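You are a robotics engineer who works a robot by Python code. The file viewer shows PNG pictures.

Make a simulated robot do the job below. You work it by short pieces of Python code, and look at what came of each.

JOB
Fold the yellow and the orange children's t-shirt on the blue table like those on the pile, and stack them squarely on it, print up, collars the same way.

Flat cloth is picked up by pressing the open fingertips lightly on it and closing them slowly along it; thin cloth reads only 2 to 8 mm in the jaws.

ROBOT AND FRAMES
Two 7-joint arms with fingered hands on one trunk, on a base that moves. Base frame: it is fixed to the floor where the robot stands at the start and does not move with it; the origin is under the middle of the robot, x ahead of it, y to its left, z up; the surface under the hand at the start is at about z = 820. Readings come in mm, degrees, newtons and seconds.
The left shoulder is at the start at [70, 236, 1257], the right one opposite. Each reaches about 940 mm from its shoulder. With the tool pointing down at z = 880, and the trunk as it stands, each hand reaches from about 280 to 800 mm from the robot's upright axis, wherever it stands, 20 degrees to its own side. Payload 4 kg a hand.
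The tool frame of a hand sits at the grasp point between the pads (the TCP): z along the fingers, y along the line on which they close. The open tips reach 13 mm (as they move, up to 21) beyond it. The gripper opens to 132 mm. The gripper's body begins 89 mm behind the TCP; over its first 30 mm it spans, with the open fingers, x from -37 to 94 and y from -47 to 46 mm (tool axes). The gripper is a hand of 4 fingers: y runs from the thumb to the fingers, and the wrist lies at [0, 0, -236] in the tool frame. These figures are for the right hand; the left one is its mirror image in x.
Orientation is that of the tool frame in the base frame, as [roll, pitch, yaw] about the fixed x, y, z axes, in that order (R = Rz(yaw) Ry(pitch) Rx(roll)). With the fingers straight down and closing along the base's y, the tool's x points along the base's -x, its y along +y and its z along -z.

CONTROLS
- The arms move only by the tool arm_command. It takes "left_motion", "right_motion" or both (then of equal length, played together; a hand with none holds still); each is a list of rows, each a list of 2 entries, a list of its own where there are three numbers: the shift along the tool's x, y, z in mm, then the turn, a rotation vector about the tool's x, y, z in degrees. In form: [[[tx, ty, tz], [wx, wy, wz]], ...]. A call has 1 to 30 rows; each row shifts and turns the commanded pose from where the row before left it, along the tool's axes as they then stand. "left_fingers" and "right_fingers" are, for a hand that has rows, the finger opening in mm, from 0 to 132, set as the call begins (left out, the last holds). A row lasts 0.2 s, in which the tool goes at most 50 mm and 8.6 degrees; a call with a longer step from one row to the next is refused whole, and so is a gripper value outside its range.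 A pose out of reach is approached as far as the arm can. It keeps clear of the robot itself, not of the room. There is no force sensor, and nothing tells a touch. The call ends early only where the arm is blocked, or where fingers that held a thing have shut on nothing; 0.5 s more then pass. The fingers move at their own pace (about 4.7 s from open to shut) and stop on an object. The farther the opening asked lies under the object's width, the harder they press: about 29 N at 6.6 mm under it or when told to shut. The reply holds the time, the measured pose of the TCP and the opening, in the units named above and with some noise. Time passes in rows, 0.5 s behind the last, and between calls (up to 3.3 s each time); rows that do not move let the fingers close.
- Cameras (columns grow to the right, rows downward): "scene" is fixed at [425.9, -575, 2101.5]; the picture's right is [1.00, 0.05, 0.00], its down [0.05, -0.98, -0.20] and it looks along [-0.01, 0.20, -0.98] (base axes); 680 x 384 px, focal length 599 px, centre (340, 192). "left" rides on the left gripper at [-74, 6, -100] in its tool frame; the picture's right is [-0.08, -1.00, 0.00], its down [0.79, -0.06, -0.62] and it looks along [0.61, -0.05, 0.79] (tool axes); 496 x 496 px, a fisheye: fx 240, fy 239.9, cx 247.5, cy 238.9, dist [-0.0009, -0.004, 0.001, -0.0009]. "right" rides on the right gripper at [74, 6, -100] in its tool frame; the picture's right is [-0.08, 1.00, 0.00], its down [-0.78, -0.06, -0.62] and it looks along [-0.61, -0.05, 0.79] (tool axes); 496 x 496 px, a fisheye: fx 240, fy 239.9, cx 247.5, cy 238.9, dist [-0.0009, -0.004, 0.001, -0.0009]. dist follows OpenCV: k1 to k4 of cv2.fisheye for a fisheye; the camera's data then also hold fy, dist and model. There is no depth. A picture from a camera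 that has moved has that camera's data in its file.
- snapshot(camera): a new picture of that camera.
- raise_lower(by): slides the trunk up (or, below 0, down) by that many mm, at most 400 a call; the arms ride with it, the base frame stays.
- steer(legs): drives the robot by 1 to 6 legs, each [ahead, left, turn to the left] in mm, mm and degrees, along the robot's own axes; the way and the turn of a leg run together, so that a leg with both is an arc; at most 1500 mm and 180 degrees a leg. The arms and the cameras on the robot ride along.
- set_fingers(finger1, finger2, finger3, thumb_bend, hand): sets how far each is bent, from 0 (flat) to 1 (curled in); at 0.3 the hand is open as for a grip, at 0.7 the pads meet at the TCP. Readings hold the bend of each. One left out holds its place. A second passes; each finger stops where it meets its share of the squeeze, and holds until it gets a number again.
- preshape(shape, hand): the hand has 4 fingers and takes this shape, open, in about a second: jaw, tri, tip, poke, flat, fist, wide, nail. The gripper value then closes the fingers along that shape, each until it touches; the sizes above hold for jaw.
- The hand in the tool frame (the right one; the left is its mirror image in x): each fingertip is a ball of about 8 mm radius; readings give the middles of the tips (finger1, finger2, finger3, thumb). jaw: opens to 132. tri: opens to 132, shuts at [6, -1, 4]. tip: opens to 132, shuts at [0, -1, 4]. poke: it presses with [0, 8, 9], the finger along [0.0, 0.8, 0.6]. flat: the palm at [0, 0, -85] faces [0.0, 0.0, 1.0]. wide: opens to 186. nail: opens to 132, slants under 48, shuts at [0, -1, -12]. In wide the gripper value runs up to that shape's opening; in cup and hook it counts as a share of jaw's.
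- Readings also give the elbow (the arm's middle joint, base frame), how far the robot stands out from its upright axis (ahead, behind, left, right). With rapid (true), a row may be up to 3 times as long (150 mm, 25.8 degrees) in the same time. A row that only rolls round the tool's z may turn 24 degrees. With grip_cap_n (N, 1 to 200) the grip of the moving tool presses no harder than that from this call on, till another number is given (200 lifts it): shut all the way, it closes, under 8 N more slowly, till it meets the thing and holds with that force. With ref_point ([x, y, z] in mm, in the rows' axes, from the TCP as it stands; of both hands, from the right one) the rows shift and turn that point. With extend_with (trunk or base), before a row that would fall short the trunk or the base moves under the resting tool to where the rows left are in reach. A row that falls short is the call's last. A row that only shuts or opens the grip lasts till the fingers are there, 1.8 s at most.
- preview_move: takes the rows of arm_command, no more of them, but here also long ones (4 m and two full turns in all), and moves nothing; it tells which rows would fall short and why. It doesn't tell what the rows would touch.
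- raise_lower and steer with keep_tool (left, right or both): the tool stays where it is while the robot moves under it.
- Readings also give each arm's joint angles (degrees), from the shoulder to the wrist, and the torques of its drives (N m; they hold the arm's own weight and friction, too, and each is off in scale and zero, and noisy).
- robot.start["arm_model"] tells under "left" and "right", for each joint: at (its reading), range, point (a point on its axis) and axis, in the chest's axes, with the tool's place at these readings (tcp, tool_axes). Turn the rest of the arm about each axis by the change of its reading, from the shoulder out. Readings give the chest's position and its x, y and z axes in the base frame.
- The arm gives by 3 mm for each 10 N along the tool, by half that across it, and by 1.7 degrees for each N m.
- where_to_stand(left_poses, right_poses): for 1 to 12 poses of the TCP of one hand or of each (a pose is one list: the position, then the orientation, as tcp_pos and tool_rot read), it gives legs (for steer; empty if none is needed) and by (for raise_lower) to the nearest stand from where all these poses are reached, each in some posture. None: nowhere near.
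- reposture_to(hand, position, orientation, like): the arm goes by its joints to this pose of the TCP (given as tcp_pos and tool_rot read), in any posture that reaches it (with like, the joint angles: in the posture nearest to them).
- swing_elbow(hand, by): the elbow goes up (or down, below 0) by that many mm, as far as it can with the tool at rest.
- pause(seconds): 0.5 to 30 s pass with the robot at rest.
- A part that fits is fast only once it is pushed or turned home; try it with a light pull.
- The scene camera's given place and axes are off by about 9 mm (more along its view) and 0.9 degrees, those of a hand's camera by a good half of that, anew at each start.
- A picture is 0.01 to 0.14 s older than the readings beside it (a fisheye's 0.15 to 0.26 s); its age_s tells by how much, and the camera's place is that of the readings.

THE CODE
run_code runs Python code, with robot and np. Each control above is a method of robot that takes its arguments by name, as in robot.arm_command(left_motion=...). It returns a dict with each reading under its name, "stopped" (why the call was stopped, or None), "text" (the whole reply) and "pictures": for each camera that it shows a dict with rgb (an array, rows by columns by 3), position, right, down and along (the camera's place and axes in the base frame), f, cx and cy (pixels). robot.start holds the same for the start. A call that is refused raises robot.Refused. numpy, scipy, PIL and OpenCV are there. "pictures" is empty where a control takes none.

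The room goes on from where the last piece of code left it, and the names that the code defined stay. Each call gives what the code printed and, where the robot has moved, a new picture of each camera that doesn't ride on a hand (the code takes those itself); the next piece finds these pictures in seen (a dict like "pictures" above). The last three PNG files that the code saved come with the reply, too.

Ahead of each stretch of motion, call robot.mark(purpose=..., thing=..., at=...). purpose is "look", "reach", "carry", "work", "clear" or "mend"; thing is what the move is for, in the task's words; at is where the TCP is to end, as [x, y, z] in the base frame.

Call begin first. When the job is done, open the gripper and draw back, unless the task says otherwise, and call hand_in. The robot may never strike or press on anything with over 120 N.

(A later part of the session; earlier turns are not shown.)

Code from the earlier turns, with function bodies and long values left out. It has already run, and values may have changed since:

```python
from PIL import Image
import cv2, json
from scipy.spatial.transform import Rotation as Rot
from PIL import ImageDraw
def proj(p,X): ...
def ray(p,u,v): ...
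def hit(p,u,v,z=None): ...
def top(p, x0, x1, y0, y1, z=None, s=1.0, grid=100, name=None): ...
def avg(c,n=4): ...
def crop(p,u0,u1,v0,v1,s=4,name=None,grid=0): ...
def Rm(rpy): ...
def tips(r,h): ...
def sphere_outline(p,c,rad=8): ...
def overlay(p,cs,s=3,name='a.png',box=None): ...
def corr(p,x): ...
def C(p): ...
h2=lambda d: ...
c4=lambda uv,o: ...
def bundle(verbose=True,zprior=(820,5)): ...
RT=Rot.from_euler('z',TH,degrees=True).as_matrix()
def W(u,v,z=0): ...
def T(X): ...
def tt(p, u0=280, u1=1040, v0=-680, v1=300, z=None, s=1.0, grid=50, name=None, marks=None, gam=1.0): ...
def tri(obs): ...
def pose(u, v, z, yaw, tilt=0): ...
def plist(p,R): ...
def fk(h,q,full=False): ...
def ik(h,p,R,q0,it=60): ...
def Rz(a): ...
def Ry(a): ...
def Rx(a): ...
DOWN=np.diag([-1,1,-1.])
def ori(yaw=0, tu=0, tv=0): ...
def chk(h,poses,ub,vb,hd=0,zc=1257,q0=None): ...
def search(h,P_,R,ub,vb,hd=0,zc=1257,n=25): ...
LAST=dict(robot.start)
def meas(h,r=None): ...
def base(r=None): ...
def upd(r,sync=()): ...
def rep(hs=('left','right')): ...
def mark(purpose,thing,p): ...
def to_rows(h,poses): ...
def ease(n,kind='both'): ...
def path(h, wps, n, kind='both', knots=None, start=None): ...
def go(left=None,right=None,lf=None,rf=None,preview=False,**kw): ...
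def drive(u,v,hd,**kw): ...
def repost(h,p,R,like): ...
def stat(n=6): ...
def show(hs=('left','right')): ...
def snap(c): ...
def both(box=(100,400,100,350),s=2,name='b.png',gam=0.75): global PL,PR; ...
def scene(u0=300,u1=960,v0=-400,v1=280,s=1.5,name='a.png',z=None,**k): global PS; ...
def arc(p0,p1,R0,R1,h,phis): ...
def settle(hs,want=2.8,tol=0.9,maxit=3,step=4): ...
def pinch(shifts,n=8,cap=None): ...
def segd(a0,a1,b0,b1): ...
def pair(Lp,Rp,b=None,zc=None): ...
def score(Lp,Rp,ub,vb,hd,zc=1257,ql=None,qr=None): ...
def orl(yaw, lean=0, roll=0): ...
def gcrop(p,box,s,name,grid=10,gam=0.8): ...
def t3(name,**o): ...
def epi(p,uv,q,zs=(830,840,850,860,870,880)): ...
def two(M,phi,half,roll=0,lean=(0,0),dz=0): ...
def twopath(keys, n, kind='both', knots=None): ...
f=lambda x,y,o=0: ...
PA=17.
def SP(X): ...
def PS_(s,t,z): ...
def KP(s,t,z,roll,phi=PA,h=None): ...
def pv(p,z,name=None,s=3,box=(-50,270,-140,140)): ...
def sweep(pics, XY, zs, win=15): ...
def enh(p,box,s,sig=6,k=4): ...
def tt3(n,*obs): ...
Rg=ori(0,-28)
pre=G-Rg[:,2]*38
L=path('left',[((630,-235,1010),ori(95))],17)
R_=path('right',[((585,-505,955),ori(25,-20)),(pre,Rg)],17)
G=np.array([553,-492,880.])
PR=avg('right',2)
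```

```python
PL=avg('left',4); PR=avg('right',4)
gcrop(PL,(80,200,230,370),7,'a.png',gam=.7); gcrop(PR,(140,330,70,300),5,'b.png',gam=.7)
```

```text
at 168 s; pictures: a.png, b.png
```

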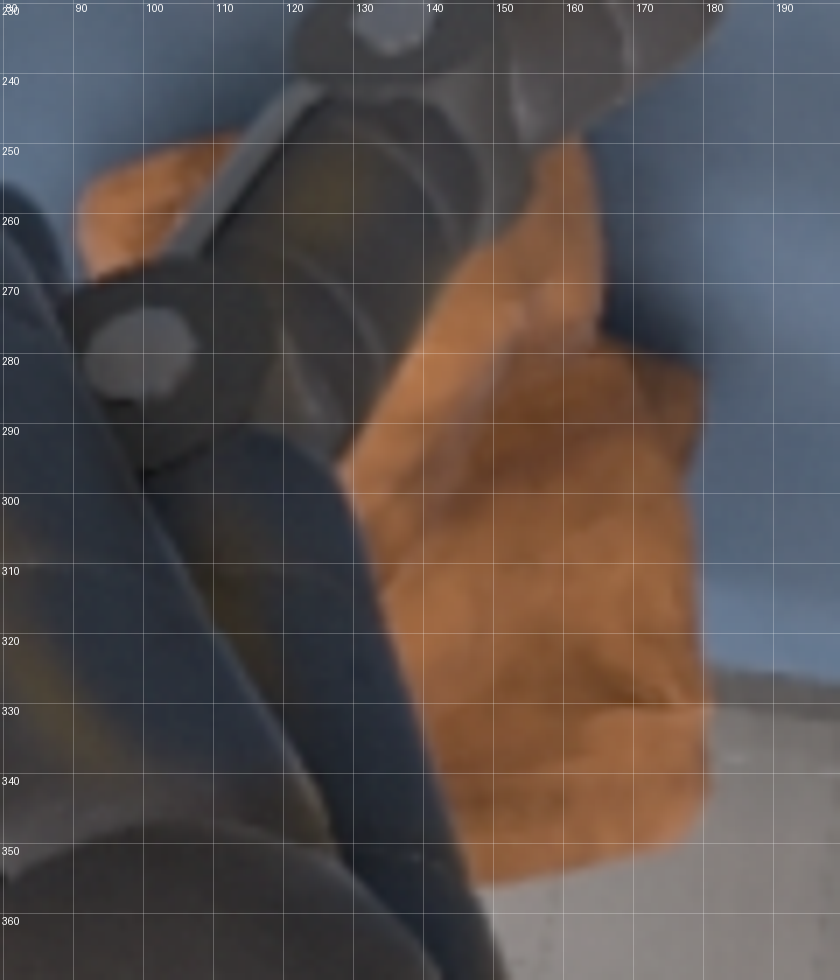

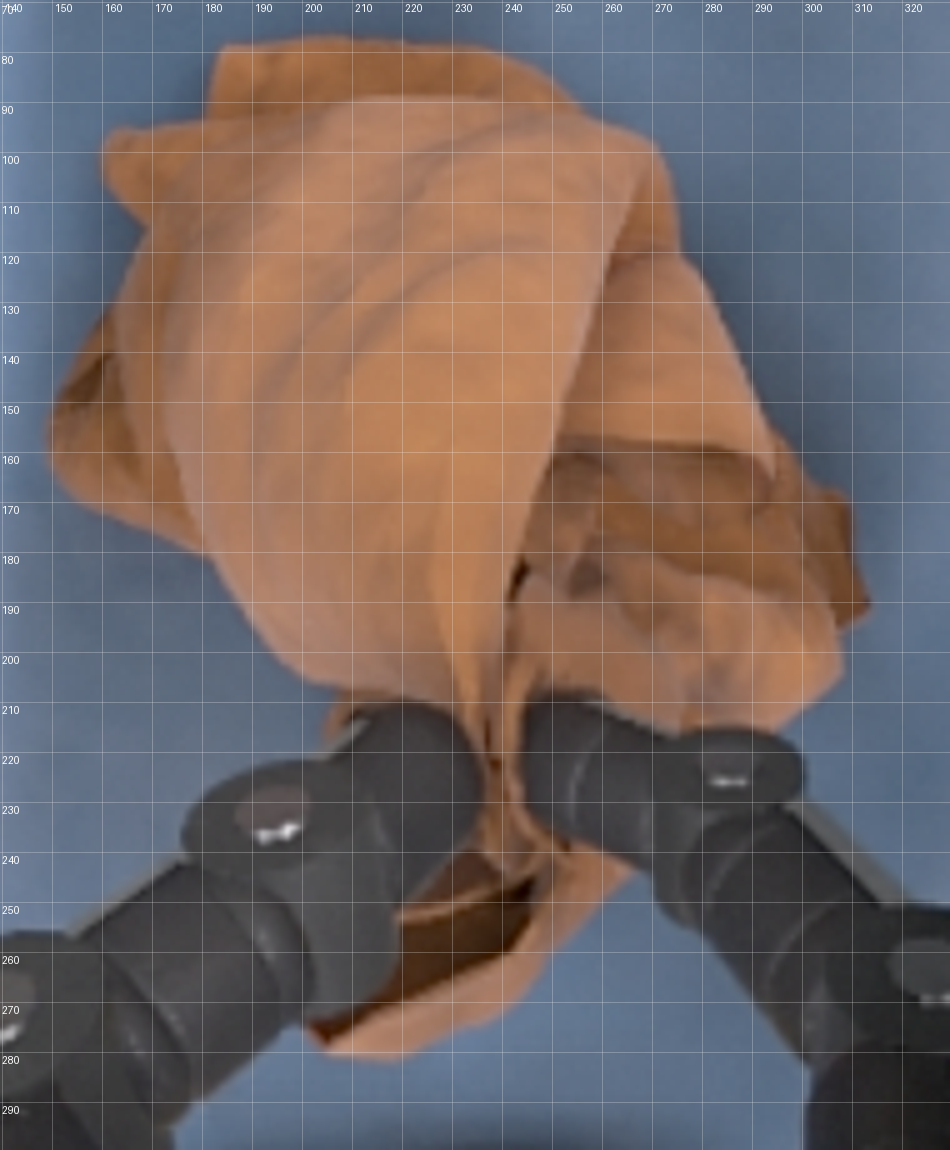

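```python
Rh=orl(75,25,-30)
print(np.round(Rh[:,2],2))
R_=path('right',[((505,-480,1130),orl(40,0,-12)),((570,-520,1265),Rh)],14)
print(chk('right',R_[-1:],*base(),q0=LAST['right_joint angles']))
L=path('left',[((600,-190,1000),orl(90,-35,-10))],14)
print(chk('left',L[-1:],*base(),q0=LAST['left_joint angles']))
r=go(L,R_,preview=True)
```

```text
[ 0.57  0.26 -0.78]
[([146, 41, -88, 139, -72, 18, 35], 0, 0, 5, [387, -890, 1496])]
[([93, 84, -93, 124, -58, 20, -45], 0, 0, 20, [294, 125, 1258])]
every row is in reach
left fingertips at the last pose, as now bent (base frame): [[407.0, -332.0, 980.0], [460.0, -379.0, 990.0], [392.0, -367.0, 1006.0], [533.0, -401.0, 1004.0]]
right fingertips at the last pose, as now bent (base frame): [[293.0, -658.0, 1215.0], [349.0, -680.0, 1256.0], [313.0, -620.0, 1233.0], [360.0, -691.0, 1267.0]]
at 168 s; pictures: scene
```

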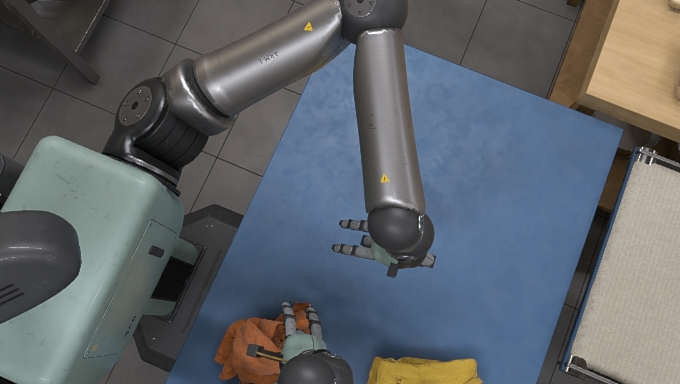

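```python
mark('carry','orange t-shirt',(580,-170,1265))
R_=path('right',[((505,-480,1130),orl(40,0,-12)),((580,-520,1265),Rh)],16)
L=path('left',[((600,-190,1000),orl(90,-35,-10))],16)
go(L,R_); show(); both((0,496,0,400),2)
```

```text
left z 1000.0 err [-0.2  0.9  0. ] w 60.8 tq [10.18, -7.74, 12.04, 1.67, 0.93, 0.49, -0.38] tips [[103.0, -14.0], [37.6, 4.8], [102.4, -12.2], [-39.8, 3.2]]
right z 1265.0 err [-0.6  1.6  0.4] w 0.0 tq [9.7, -1.91, 4.49, -8.19, 0.09, -0.81, -0.07] tips [[78.3, 4.3], [8.8, 6.2], [79.2, 4.1], [-9.6, 3.6]]
at 173 s; pictures: scene, b.png
```

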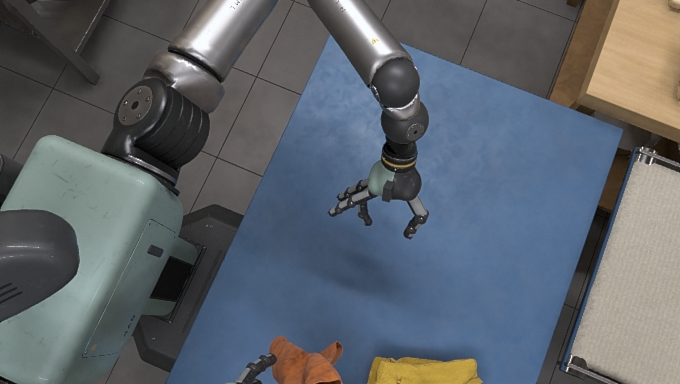

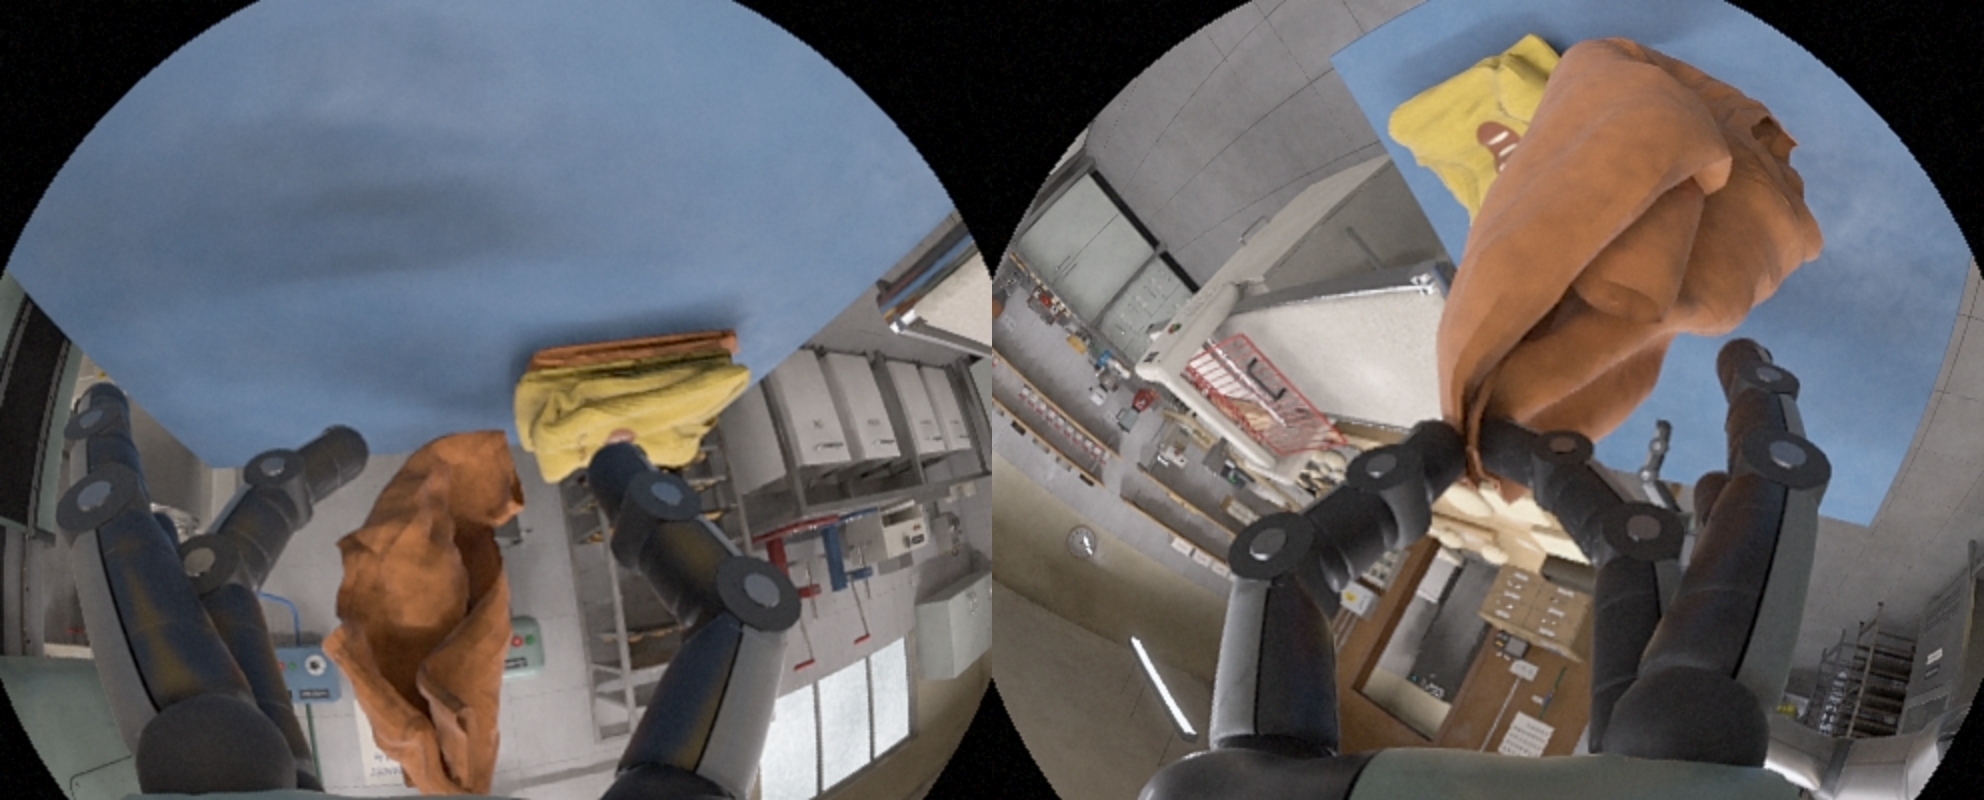

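```python
def wall(p,c,w=400,h=500,s=2,name=None,gam=.75,az=None,grid=50):
    # rectify onto a vertical plane through c (table frame) that faces the camera
    q=C(p); c=np.array(c,float); o=T(q['position']); d=(c-o); d[2]=0
    if az is not None: d=np.array([np.cos(np.radians(az)),np.sin(np.radians(az)),0])
    d/=np.linalg.norm(d); r=np.array([d[1],-d[0],0])
    A,B=np.meshgrid(np.arange(-w/2,w/2,1/s),np.arange(h/2,-h/2,-1/s))
    uv=proj(q,(c+A[...,None]*r+B[...,None]*np.array([0,0,1.]))@RT.T).astype(np.float32)
    im=cv2.remap(p['rgb'],uv[...,0],uv[...,1],cv2.INTER_CUBIC); I=Image.fromarray((255*(im/255)**gam).astype(np.uint8)); D=ImageDraw.Draw(I,'RGBA')
    for z in np.arange(np.ceil((c[2]-h/2)/grid)*grid,c[2]+h/2,grid): y=(c[2]+h/2-z)*s; D.line([(0,y),(I.width,y)],fill=(255,255,255,50)); D.text((2,y),f'{z:.0f}')
    for a in np.arange(np.ceil(-w/2/grid)*grid,w/2,grid): x=(a+w/2)*s; D.line([(x,0),(x,I.height)],fill=(255,255,255,50)); D.text((x+2,2),f'{a:.0f}')
    if name: I.save(name)
    print('cam',o.round(0),'right',r.round(2)); return I
PL=avg('left',6); PR=avg('right',4)
wall(PL,(580,-520,1060),360,460,2.4,'a.png',az=-90)
wall(PL,PS_(105,70,870),300,140,4,'b.png',az=PA-90,grid=20)
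```

```text
cam [ 585.  -69. 1037.] right [-1. -0.  0.]
cam [ 585.  -69. 1037.] right [-0.96 -0.29  0.  ]
at 173 s; pictures: a.png, b.png
```

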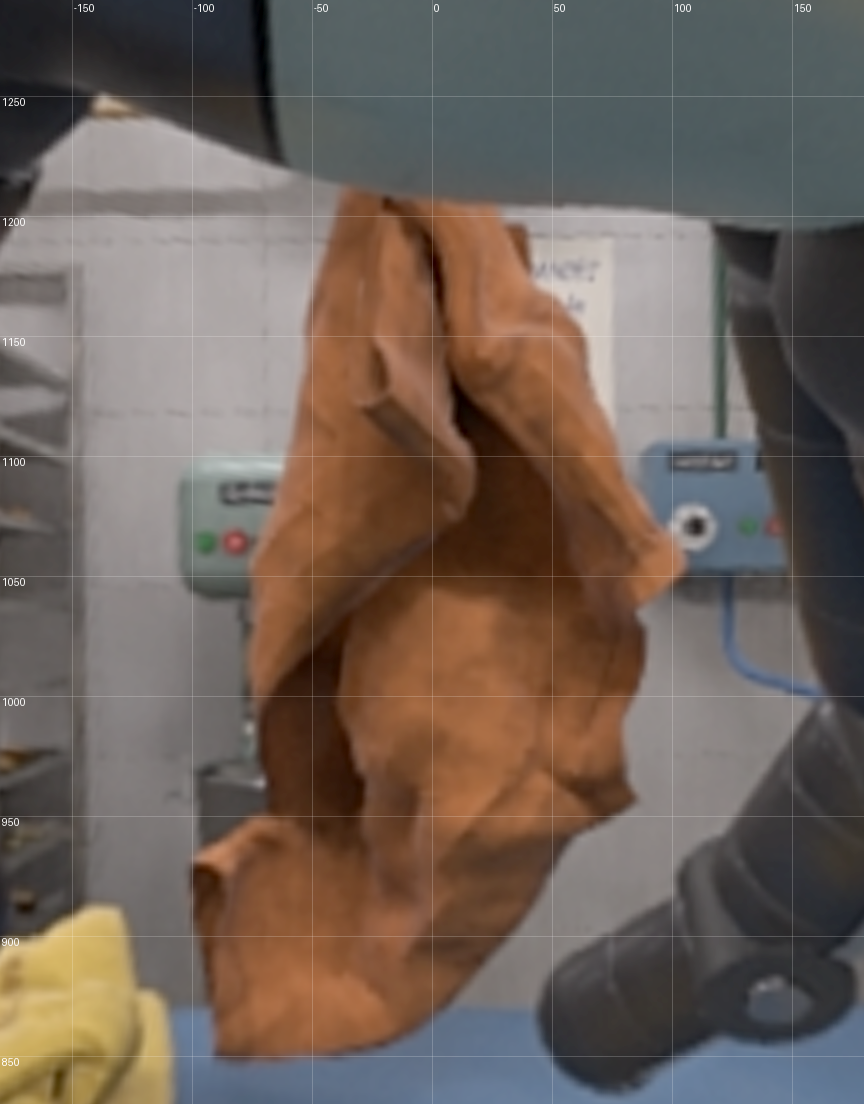

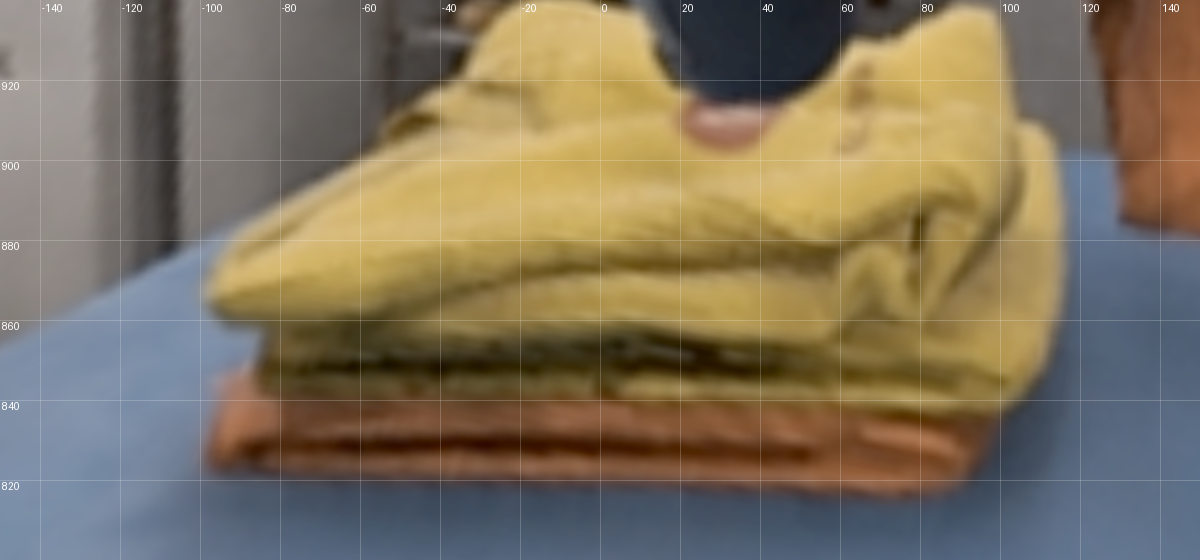

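```python
print(Rot.from_matrix(Rh@DOWN.T).as_rotvec(degrees=True).round(0))
poses=[((590,-100,1285),ori(130,30,15)),((600,0,1290),ori(190,30,20)),((600,70,1280),ori(250,28,22)),((600,-60,1130),ori(250,15,10)),((590,-200,990),ori(250,10,10)),((560,-320,870),ori(250,0,15))]
for o in chk('right',poses,162,-80,0,q0=LAST['right_joint angles']): print(o)
```

```text
[ -9. -41.  72.]
([147, 31, -92, 125, -71, 23, -25], 0, 0, 13, [400, -464, 1522])
([144, 18, -91, 115, -66, 18, -80], 0, 0, 18, [429, -389, 1533])
([144, 8, -93, 107, -60, 18, -136], 0, 0, 24, [433, -330, 1540])
([134, 18, -104, 121, -61, 18, -142], 0, 0, 23, [479, -393, 1487])
([114, 42, -111, 133, -65, 0, -160], 0, 0, 11, [486, -524, 1362])
([117, 57, -144, 125, -44, 3, -172], 0, 18, 0, [423, -593, 1330])
at 173 s; pictures: none, as the robot has not moved
```

```python
mark('carry','orange t-shirt',(590,-100,1335))
R_=path('right',[((570,-515,1325),orl(85,22,-30)),((580,-470,1335),ori(150,32,18))],14)
r=go(right=R_,preview=True)
go(right=R_); drive(162,-80,0); print(base(),meas('right')[0],meas('left')[0])
PL=avg('left',4); PR=avg('right',2)
c=meas('right')[0]; wall(PL,(c[0],c[1],1100),360,460,2.4,'a.png',az=-90); gcrop(PR,(0,496,0,400),2,'b.png',grid=0)
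```

```text
every row is in reach
right fingertips at the last pose, as now bent (base frame): [[345.0, -708.0, 1299.0], [375.0, -647.0, 1326.0], [320.0, -672.0, 1285.0], [385.0, -636.0, 1337.0]]
(np.float64(165.66401294864187), np.float64(-66.14162693608489), -0.7999999999999972) [ 581.81580185  -81.61122908 1335.6       ] [608.21666102 197.73950858 999.9       ]
cam [ 595.  317. 1037.] right [-1. -0.  0.]
at 183 s; pictures: scene, a.png, b.png
```

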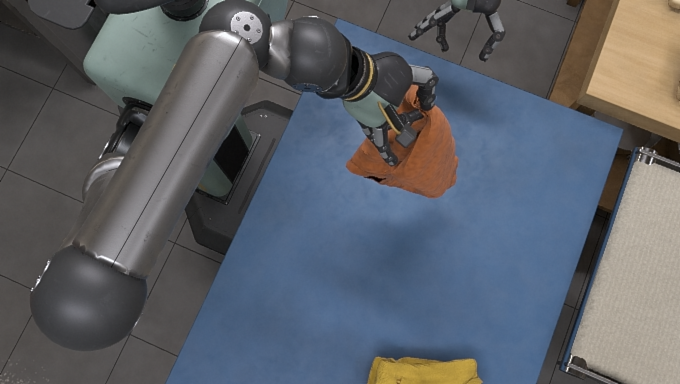

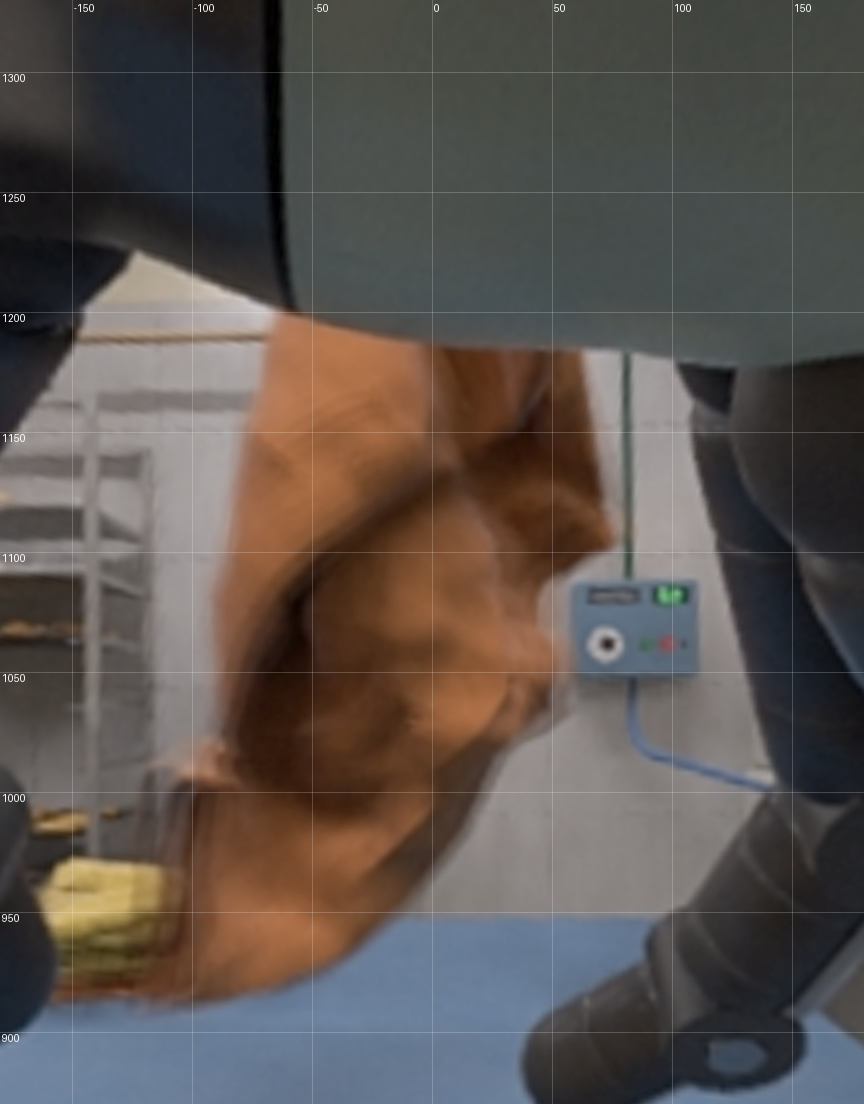

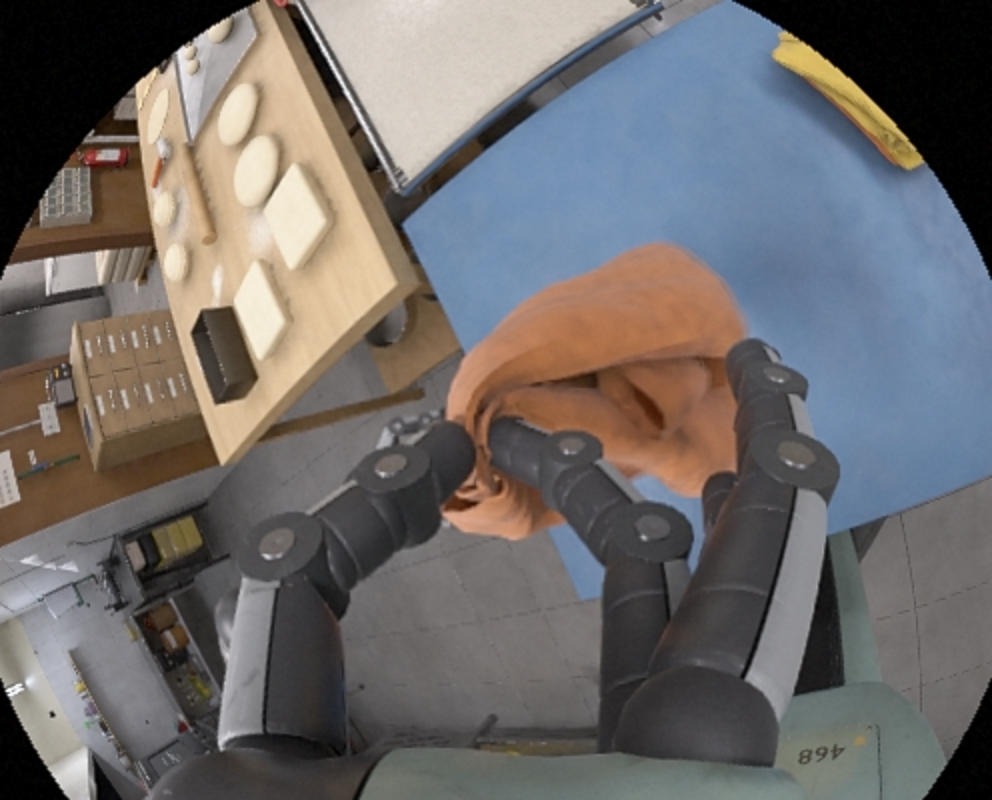

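```python
PL=avg('left',3); PR=avg('right',2); PS=avg('scene',3)
wall(PL,(c[0],c[1],1100),360,460,2.4,'a.png',az=-90); gcrop(PR,(190,400,100,290),4,'b.png',grid=0); gcrop(PS,(330,480,70,220),6,'c.png',grid=0)
```

```text
cam [ 595.  317. 1037.] right [-1. -0.  0.]
at 184 s; pictures: a.png, b.png, c.png
```

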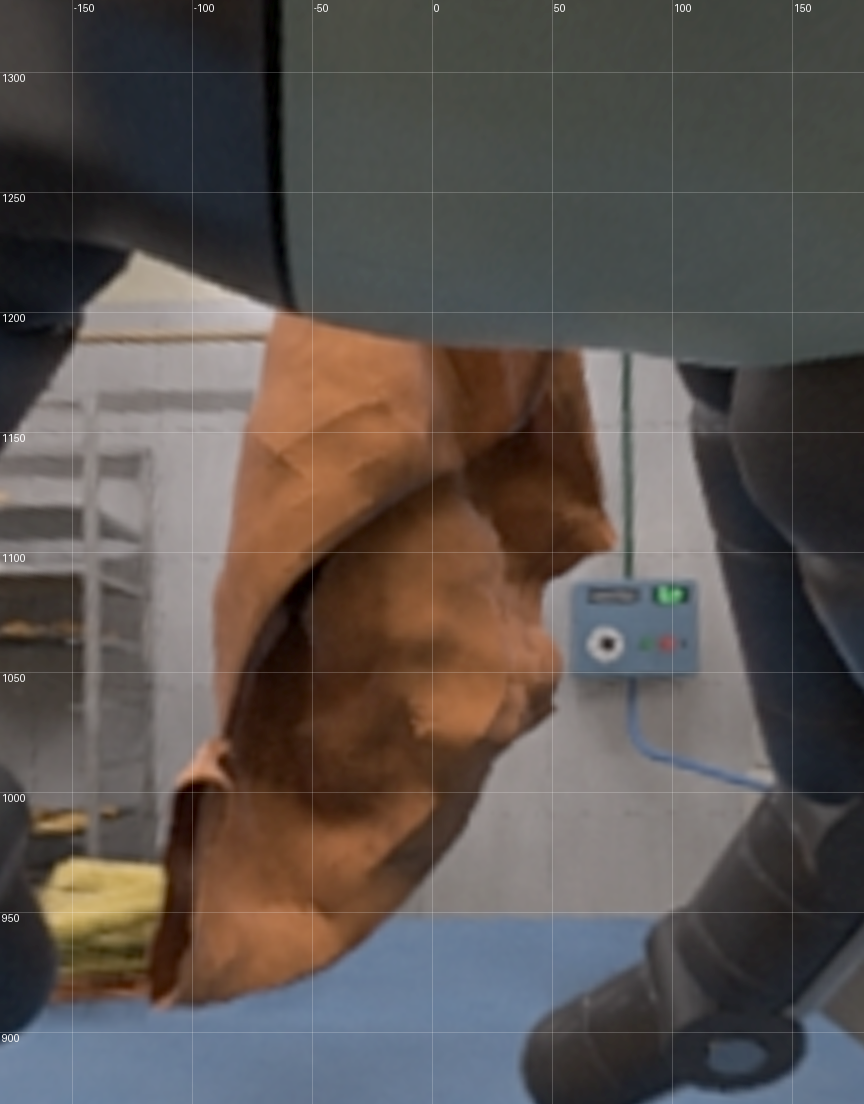

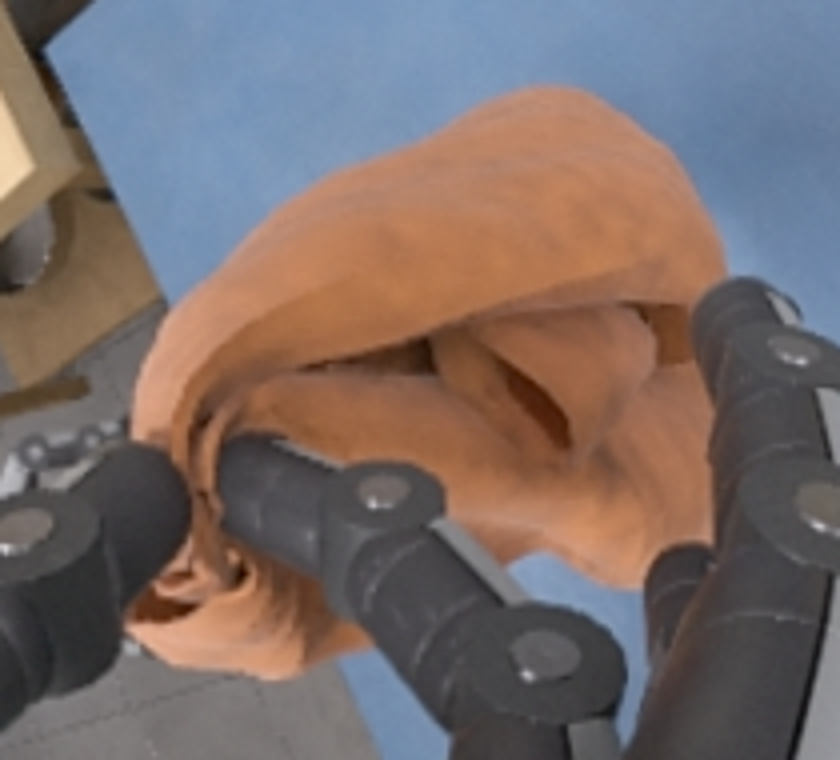

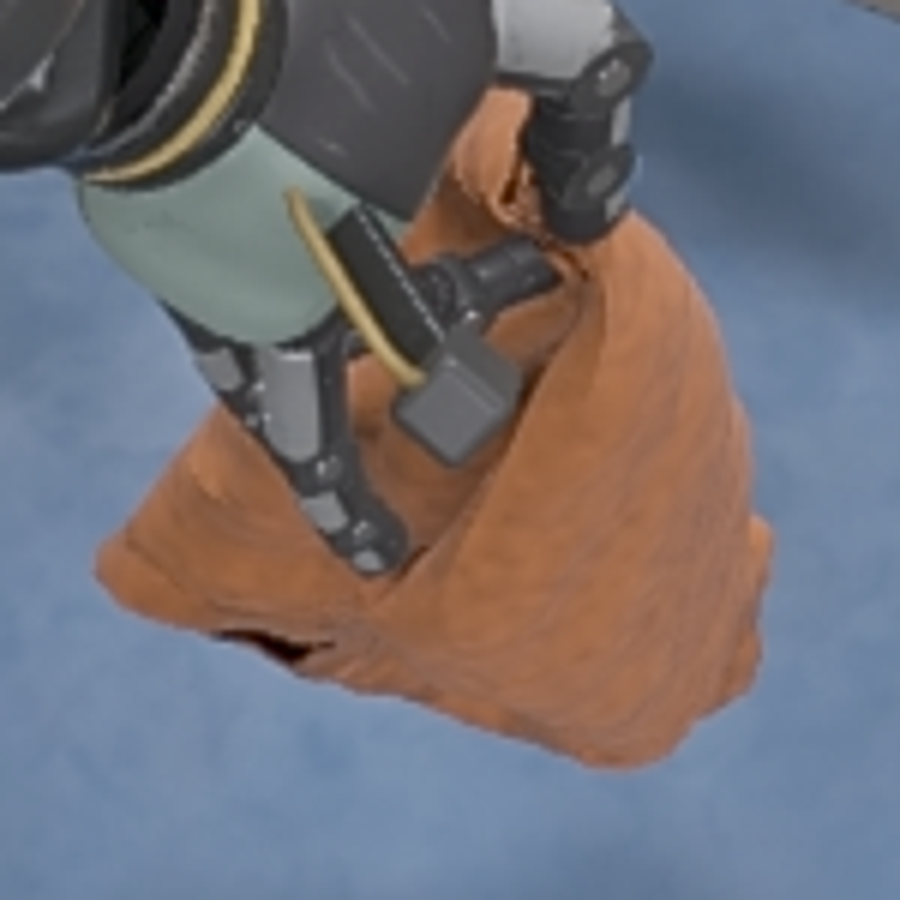

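```python
mark('carry','orange t-shirt',(585,-300,880))
R_=path('right',[((565,55,1300),ori(95,30,22)),((560,45,1235),ori(65,25,25)),((572,-110,1085),ori(35,12,28)),((585,-290,895),ori(22,5,30))],30,knots=np.array([0,.24,.36,.66,1]))
L=path('left',[((640,250,1030),orl(90,-15,-5))],30)
r=go(L,R_,preview=True); print(max(np.linalg.norm(r[1]) for r in to_rows('right',R_)),max(np.linalg.norm(r[0]) for r in to_rows('right',R_)))
```

```text
every row is in reach
left fingertips at the last pose, as now bent (base frame): [[599.0, 68.0, 1028.0], [651.0, 21.0, 1022.0], [583.0, 26.0, 1038.0], [724.0, -5.0, 1031.0]]
right fingertips at the last pose, as now bent (base frame): [[419.0, -404.0, 919.0], [447.0, -465.0, 893.0], [463.0, -405.0, 932.0], [448.0, -483.0, 888.0]]
11.246575212036774 36.783337926294834
at 184 s; pictures: scene
```

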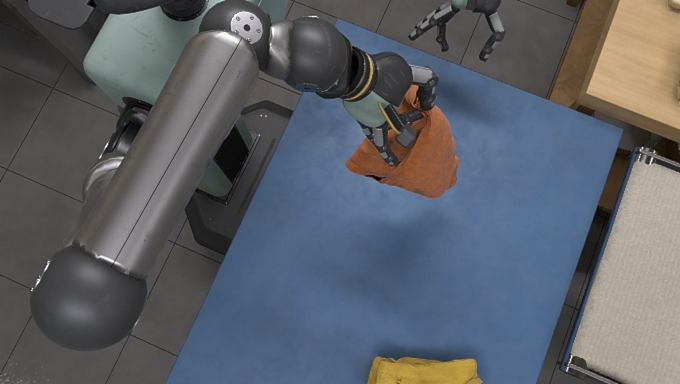

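```python
R1=path('right',[((568,40,1315),ori(100,30,22)),((560,60,1265),ori(70,25,25))],14,kind='in')
go(path('left',[((640,250,1030),orl(90,-15,-5))],14),R1)
R2=path('right',[((562,15,1205),ori(55,22,26)),((572,-120,1075),ori(35,12,28)),((585,-290,895),ori(22,5,30))],22,kind='out')
go(right=R2); show(); scene(300,960,-440,280,1.4); both((0,496,0,400),2)
```

```text
left z 1030.0 err [ 0.3 -1.1  0.1] w 60.8 tq [14.01, -8.8, 11.88, -0.22, 0.29, 0.26, -0.28] tips [[103.0, -14.0], [37.6, 4.8], [102.4, -12.2], [-39.8, 3.2]]
right z 895.0 err [ 0.1  0.7 -0.2] w 0.0 tq [12.57, 0.15, 7.73, 0.46, 0.98, 0.2, -0.02] tips [[78.3, 4.3], [9.2, 7.6], [79.2, 4.1], [-7.5, 2.7]]
at 194 s; pictures: scene, a.png, b.png
```

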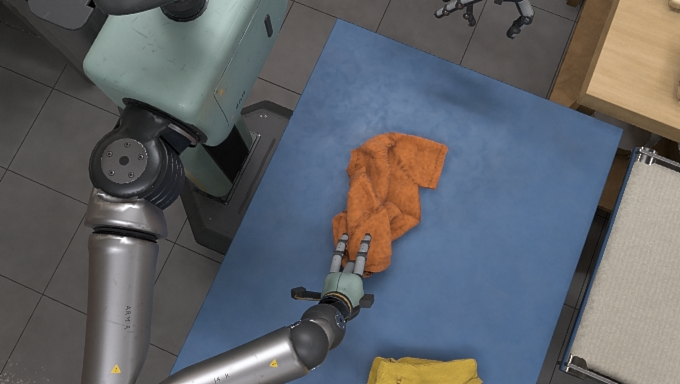

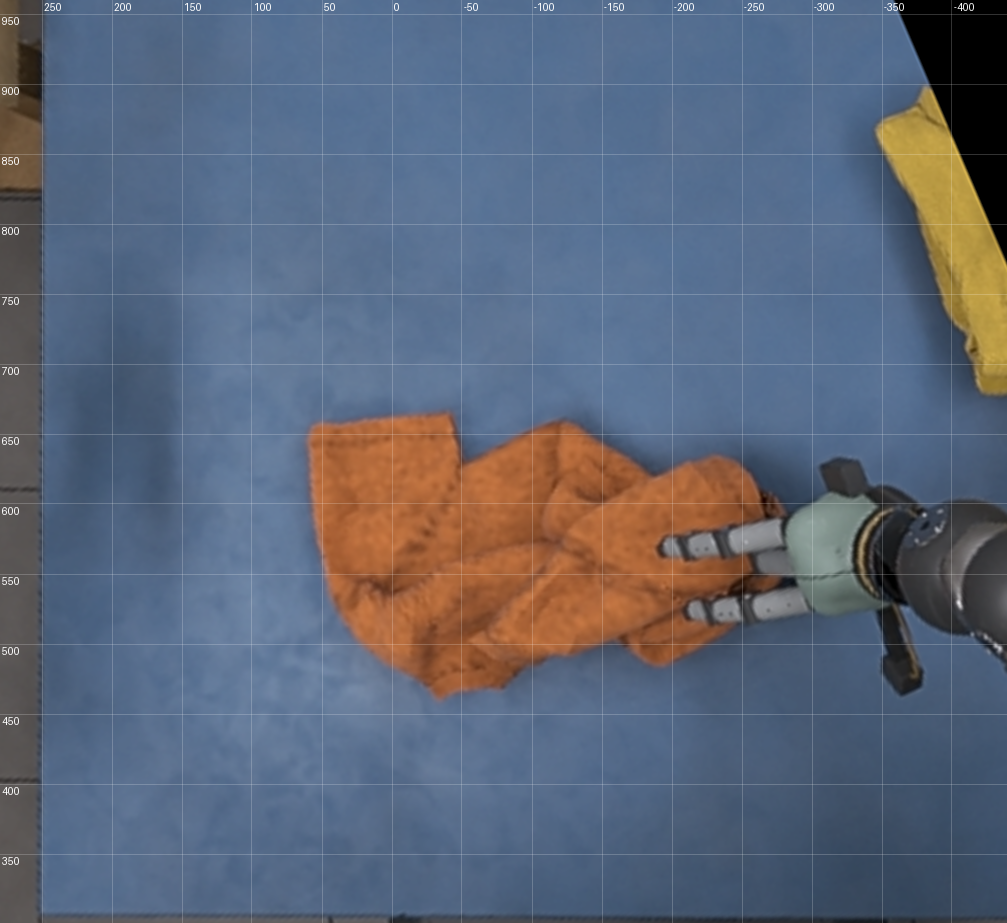

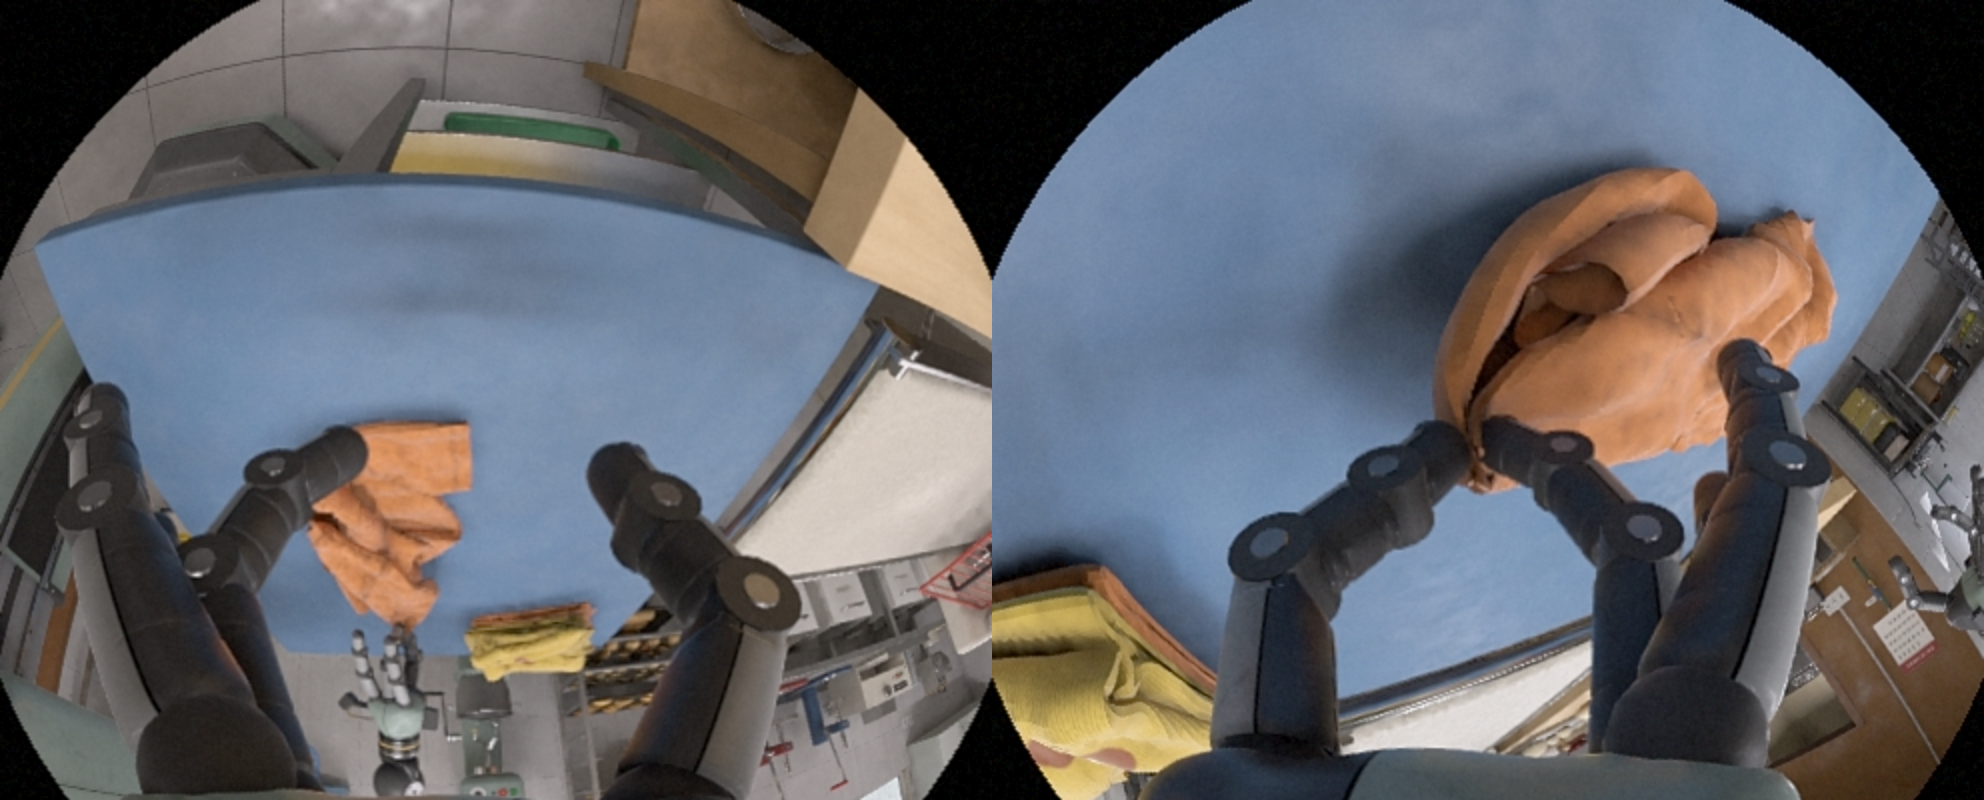

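```python
go(right=path('right',[((588,-305,862),ori(22,5,30))],4))
mark('clear','orange t-shirt',(600,-330,970))
kn=np.array([0,.3,.55,1])
R_=path('right',[((588,-307,865),None),((590,-325,880),None),((605,-325,975),ori(60,0,5))],18,knots=kn,kind='lin')
L=path('left',[((632,55,930),ori(90))],18)
go(L,R_,lf=40,rf=40); show(); scene(420,760,-400,100,2.4); both((60,440,60,400),2)
```

```text
left z 930.0 err [-0.5  1.1 -0.4] w 40.6 tq [19.07, -0.89, 10.26, 0.71, -0.18, 0.15, -0.33] tips [[103.2, -12.5], [28.1, 5.4], [101.7, -10.3], [-30.2, 3.4]]
right z 975.0 err [ 0.6  0.8 -0.4] w 42.0 tq [15.92, -3.24, 7.69, -2.1, 0.31, -0.02, -0.05] tips [[101.0, -10.9], [27.9, 4.5], [98.3, -8.7], [-29.8, 2.9]]
at 200 s; pictures: scene, a.png, b.png
```

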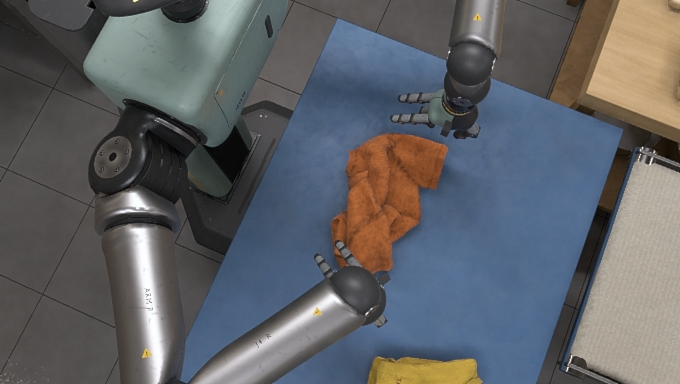

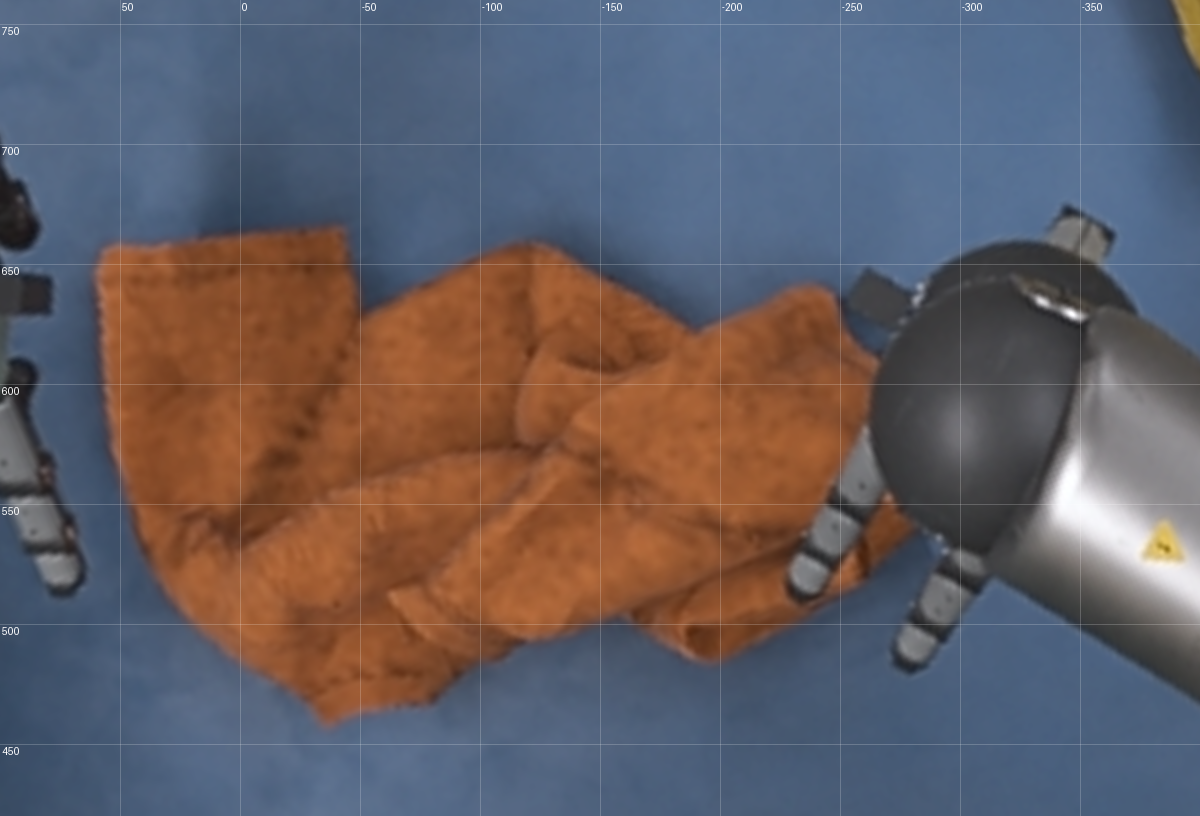

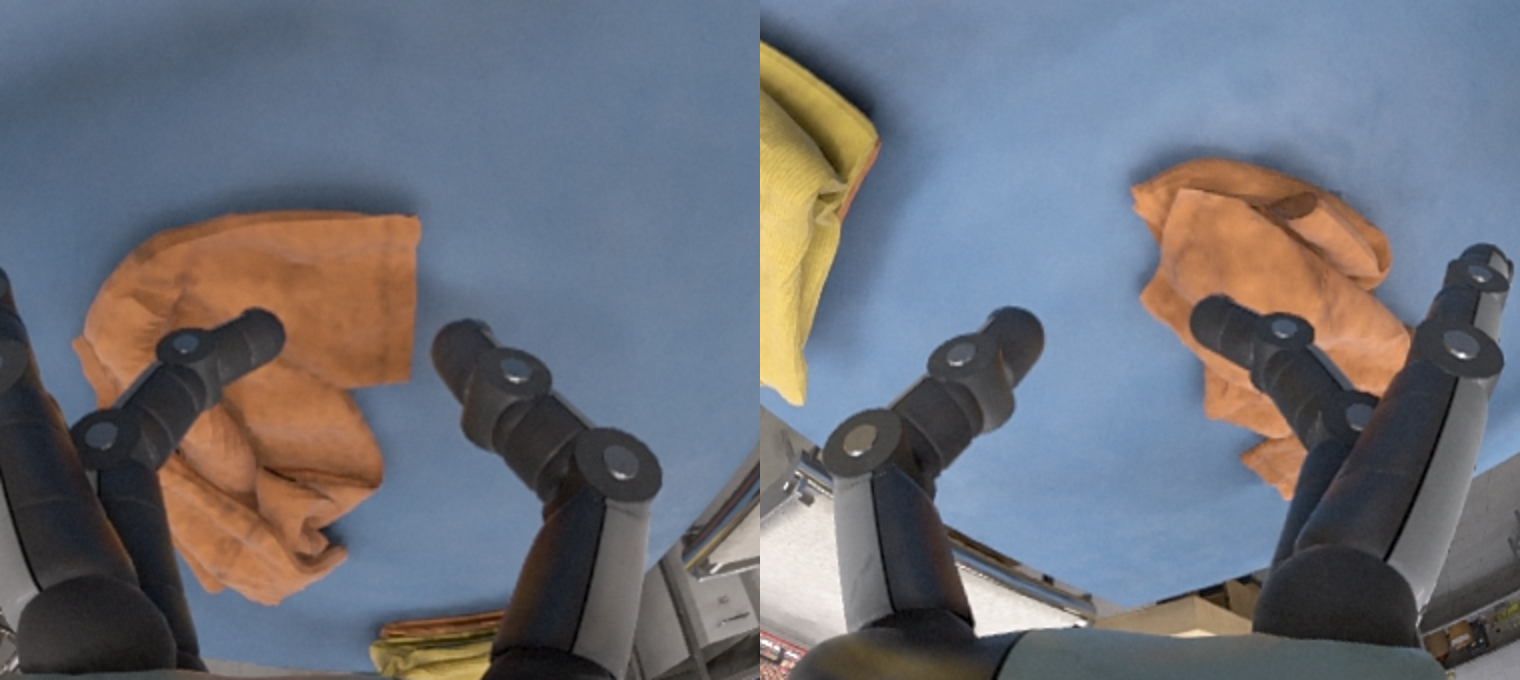

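```python
PL=avg('left',5); PR=avg('right',5)
gcrop(PR,(230,400,125,290),6,'a.png',gam=.8); gcrop(PL,(90,290,150,375),5,'b.png',gam=.8)
for uv in [(271,155),(251,208),(246,154)]:
    print(uv,epi(PR,uv,PL,(830,845,860,875,890)))
for uv in [(269,168),(265,250)]: print(uv,epi(PL,uv,PS,(825,835,845)))
print(proj(C(PS),W(656,57,825)),proj(C(PS),W(665,-43,825)))
```

```text
(271, 155) [(830, [203.0, 350.0], [584.0, -289.0]), (845, [201.0, 358.0], [582.0, -295.0]), (860, [200.0, 367.0], [581.0, -302.0]), (875, [199.0, 375.0], [579.0, -308.0]), (890, [197.0, 383.0], [578.0, -314.0])]
(251, 208) [(830, [234.0, 341.0], [641.0, -243.0]), (845, [231.0, 351.0], [636.0, -252.0]), (860, [227.0, 360.0], [631.0, -262.0]), (875, [224.0, 370.0], [626.0, -271.0]), (890, [221.0, 379.0], [621.0, -280.0])]
(246, 154) [(830, [214.0, 355.0], [605.0, -305.0]), (845, [212.0, 362.0], [602.0, -311.0]), (860, [210.0, 370.0], [600.0, -316.0]), (875, [208.0, 378.0], [597.0, -321.0]), (890, [206.0, 386.0], [594.0, -327.0])]
(269, 168) [(825, [448.0, 147.0], [657.0, 58.0]), (835, [449.0, 144.0], [655.0, 61.0]), (845, [449.0, 141.0], [654.0, 65.0])]
(265, 250) [(825, [436.0, 187.0], [665.0, -38.0]), (835, [437.0, 182.0], [664.0, -30.0]), (845, [439.0, 177.0], [662.0, -22.0])]
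[447.54188385 146.88886769] [435.0197417  188.95848608]
at 200 s; pictures: a.png, b.png
```

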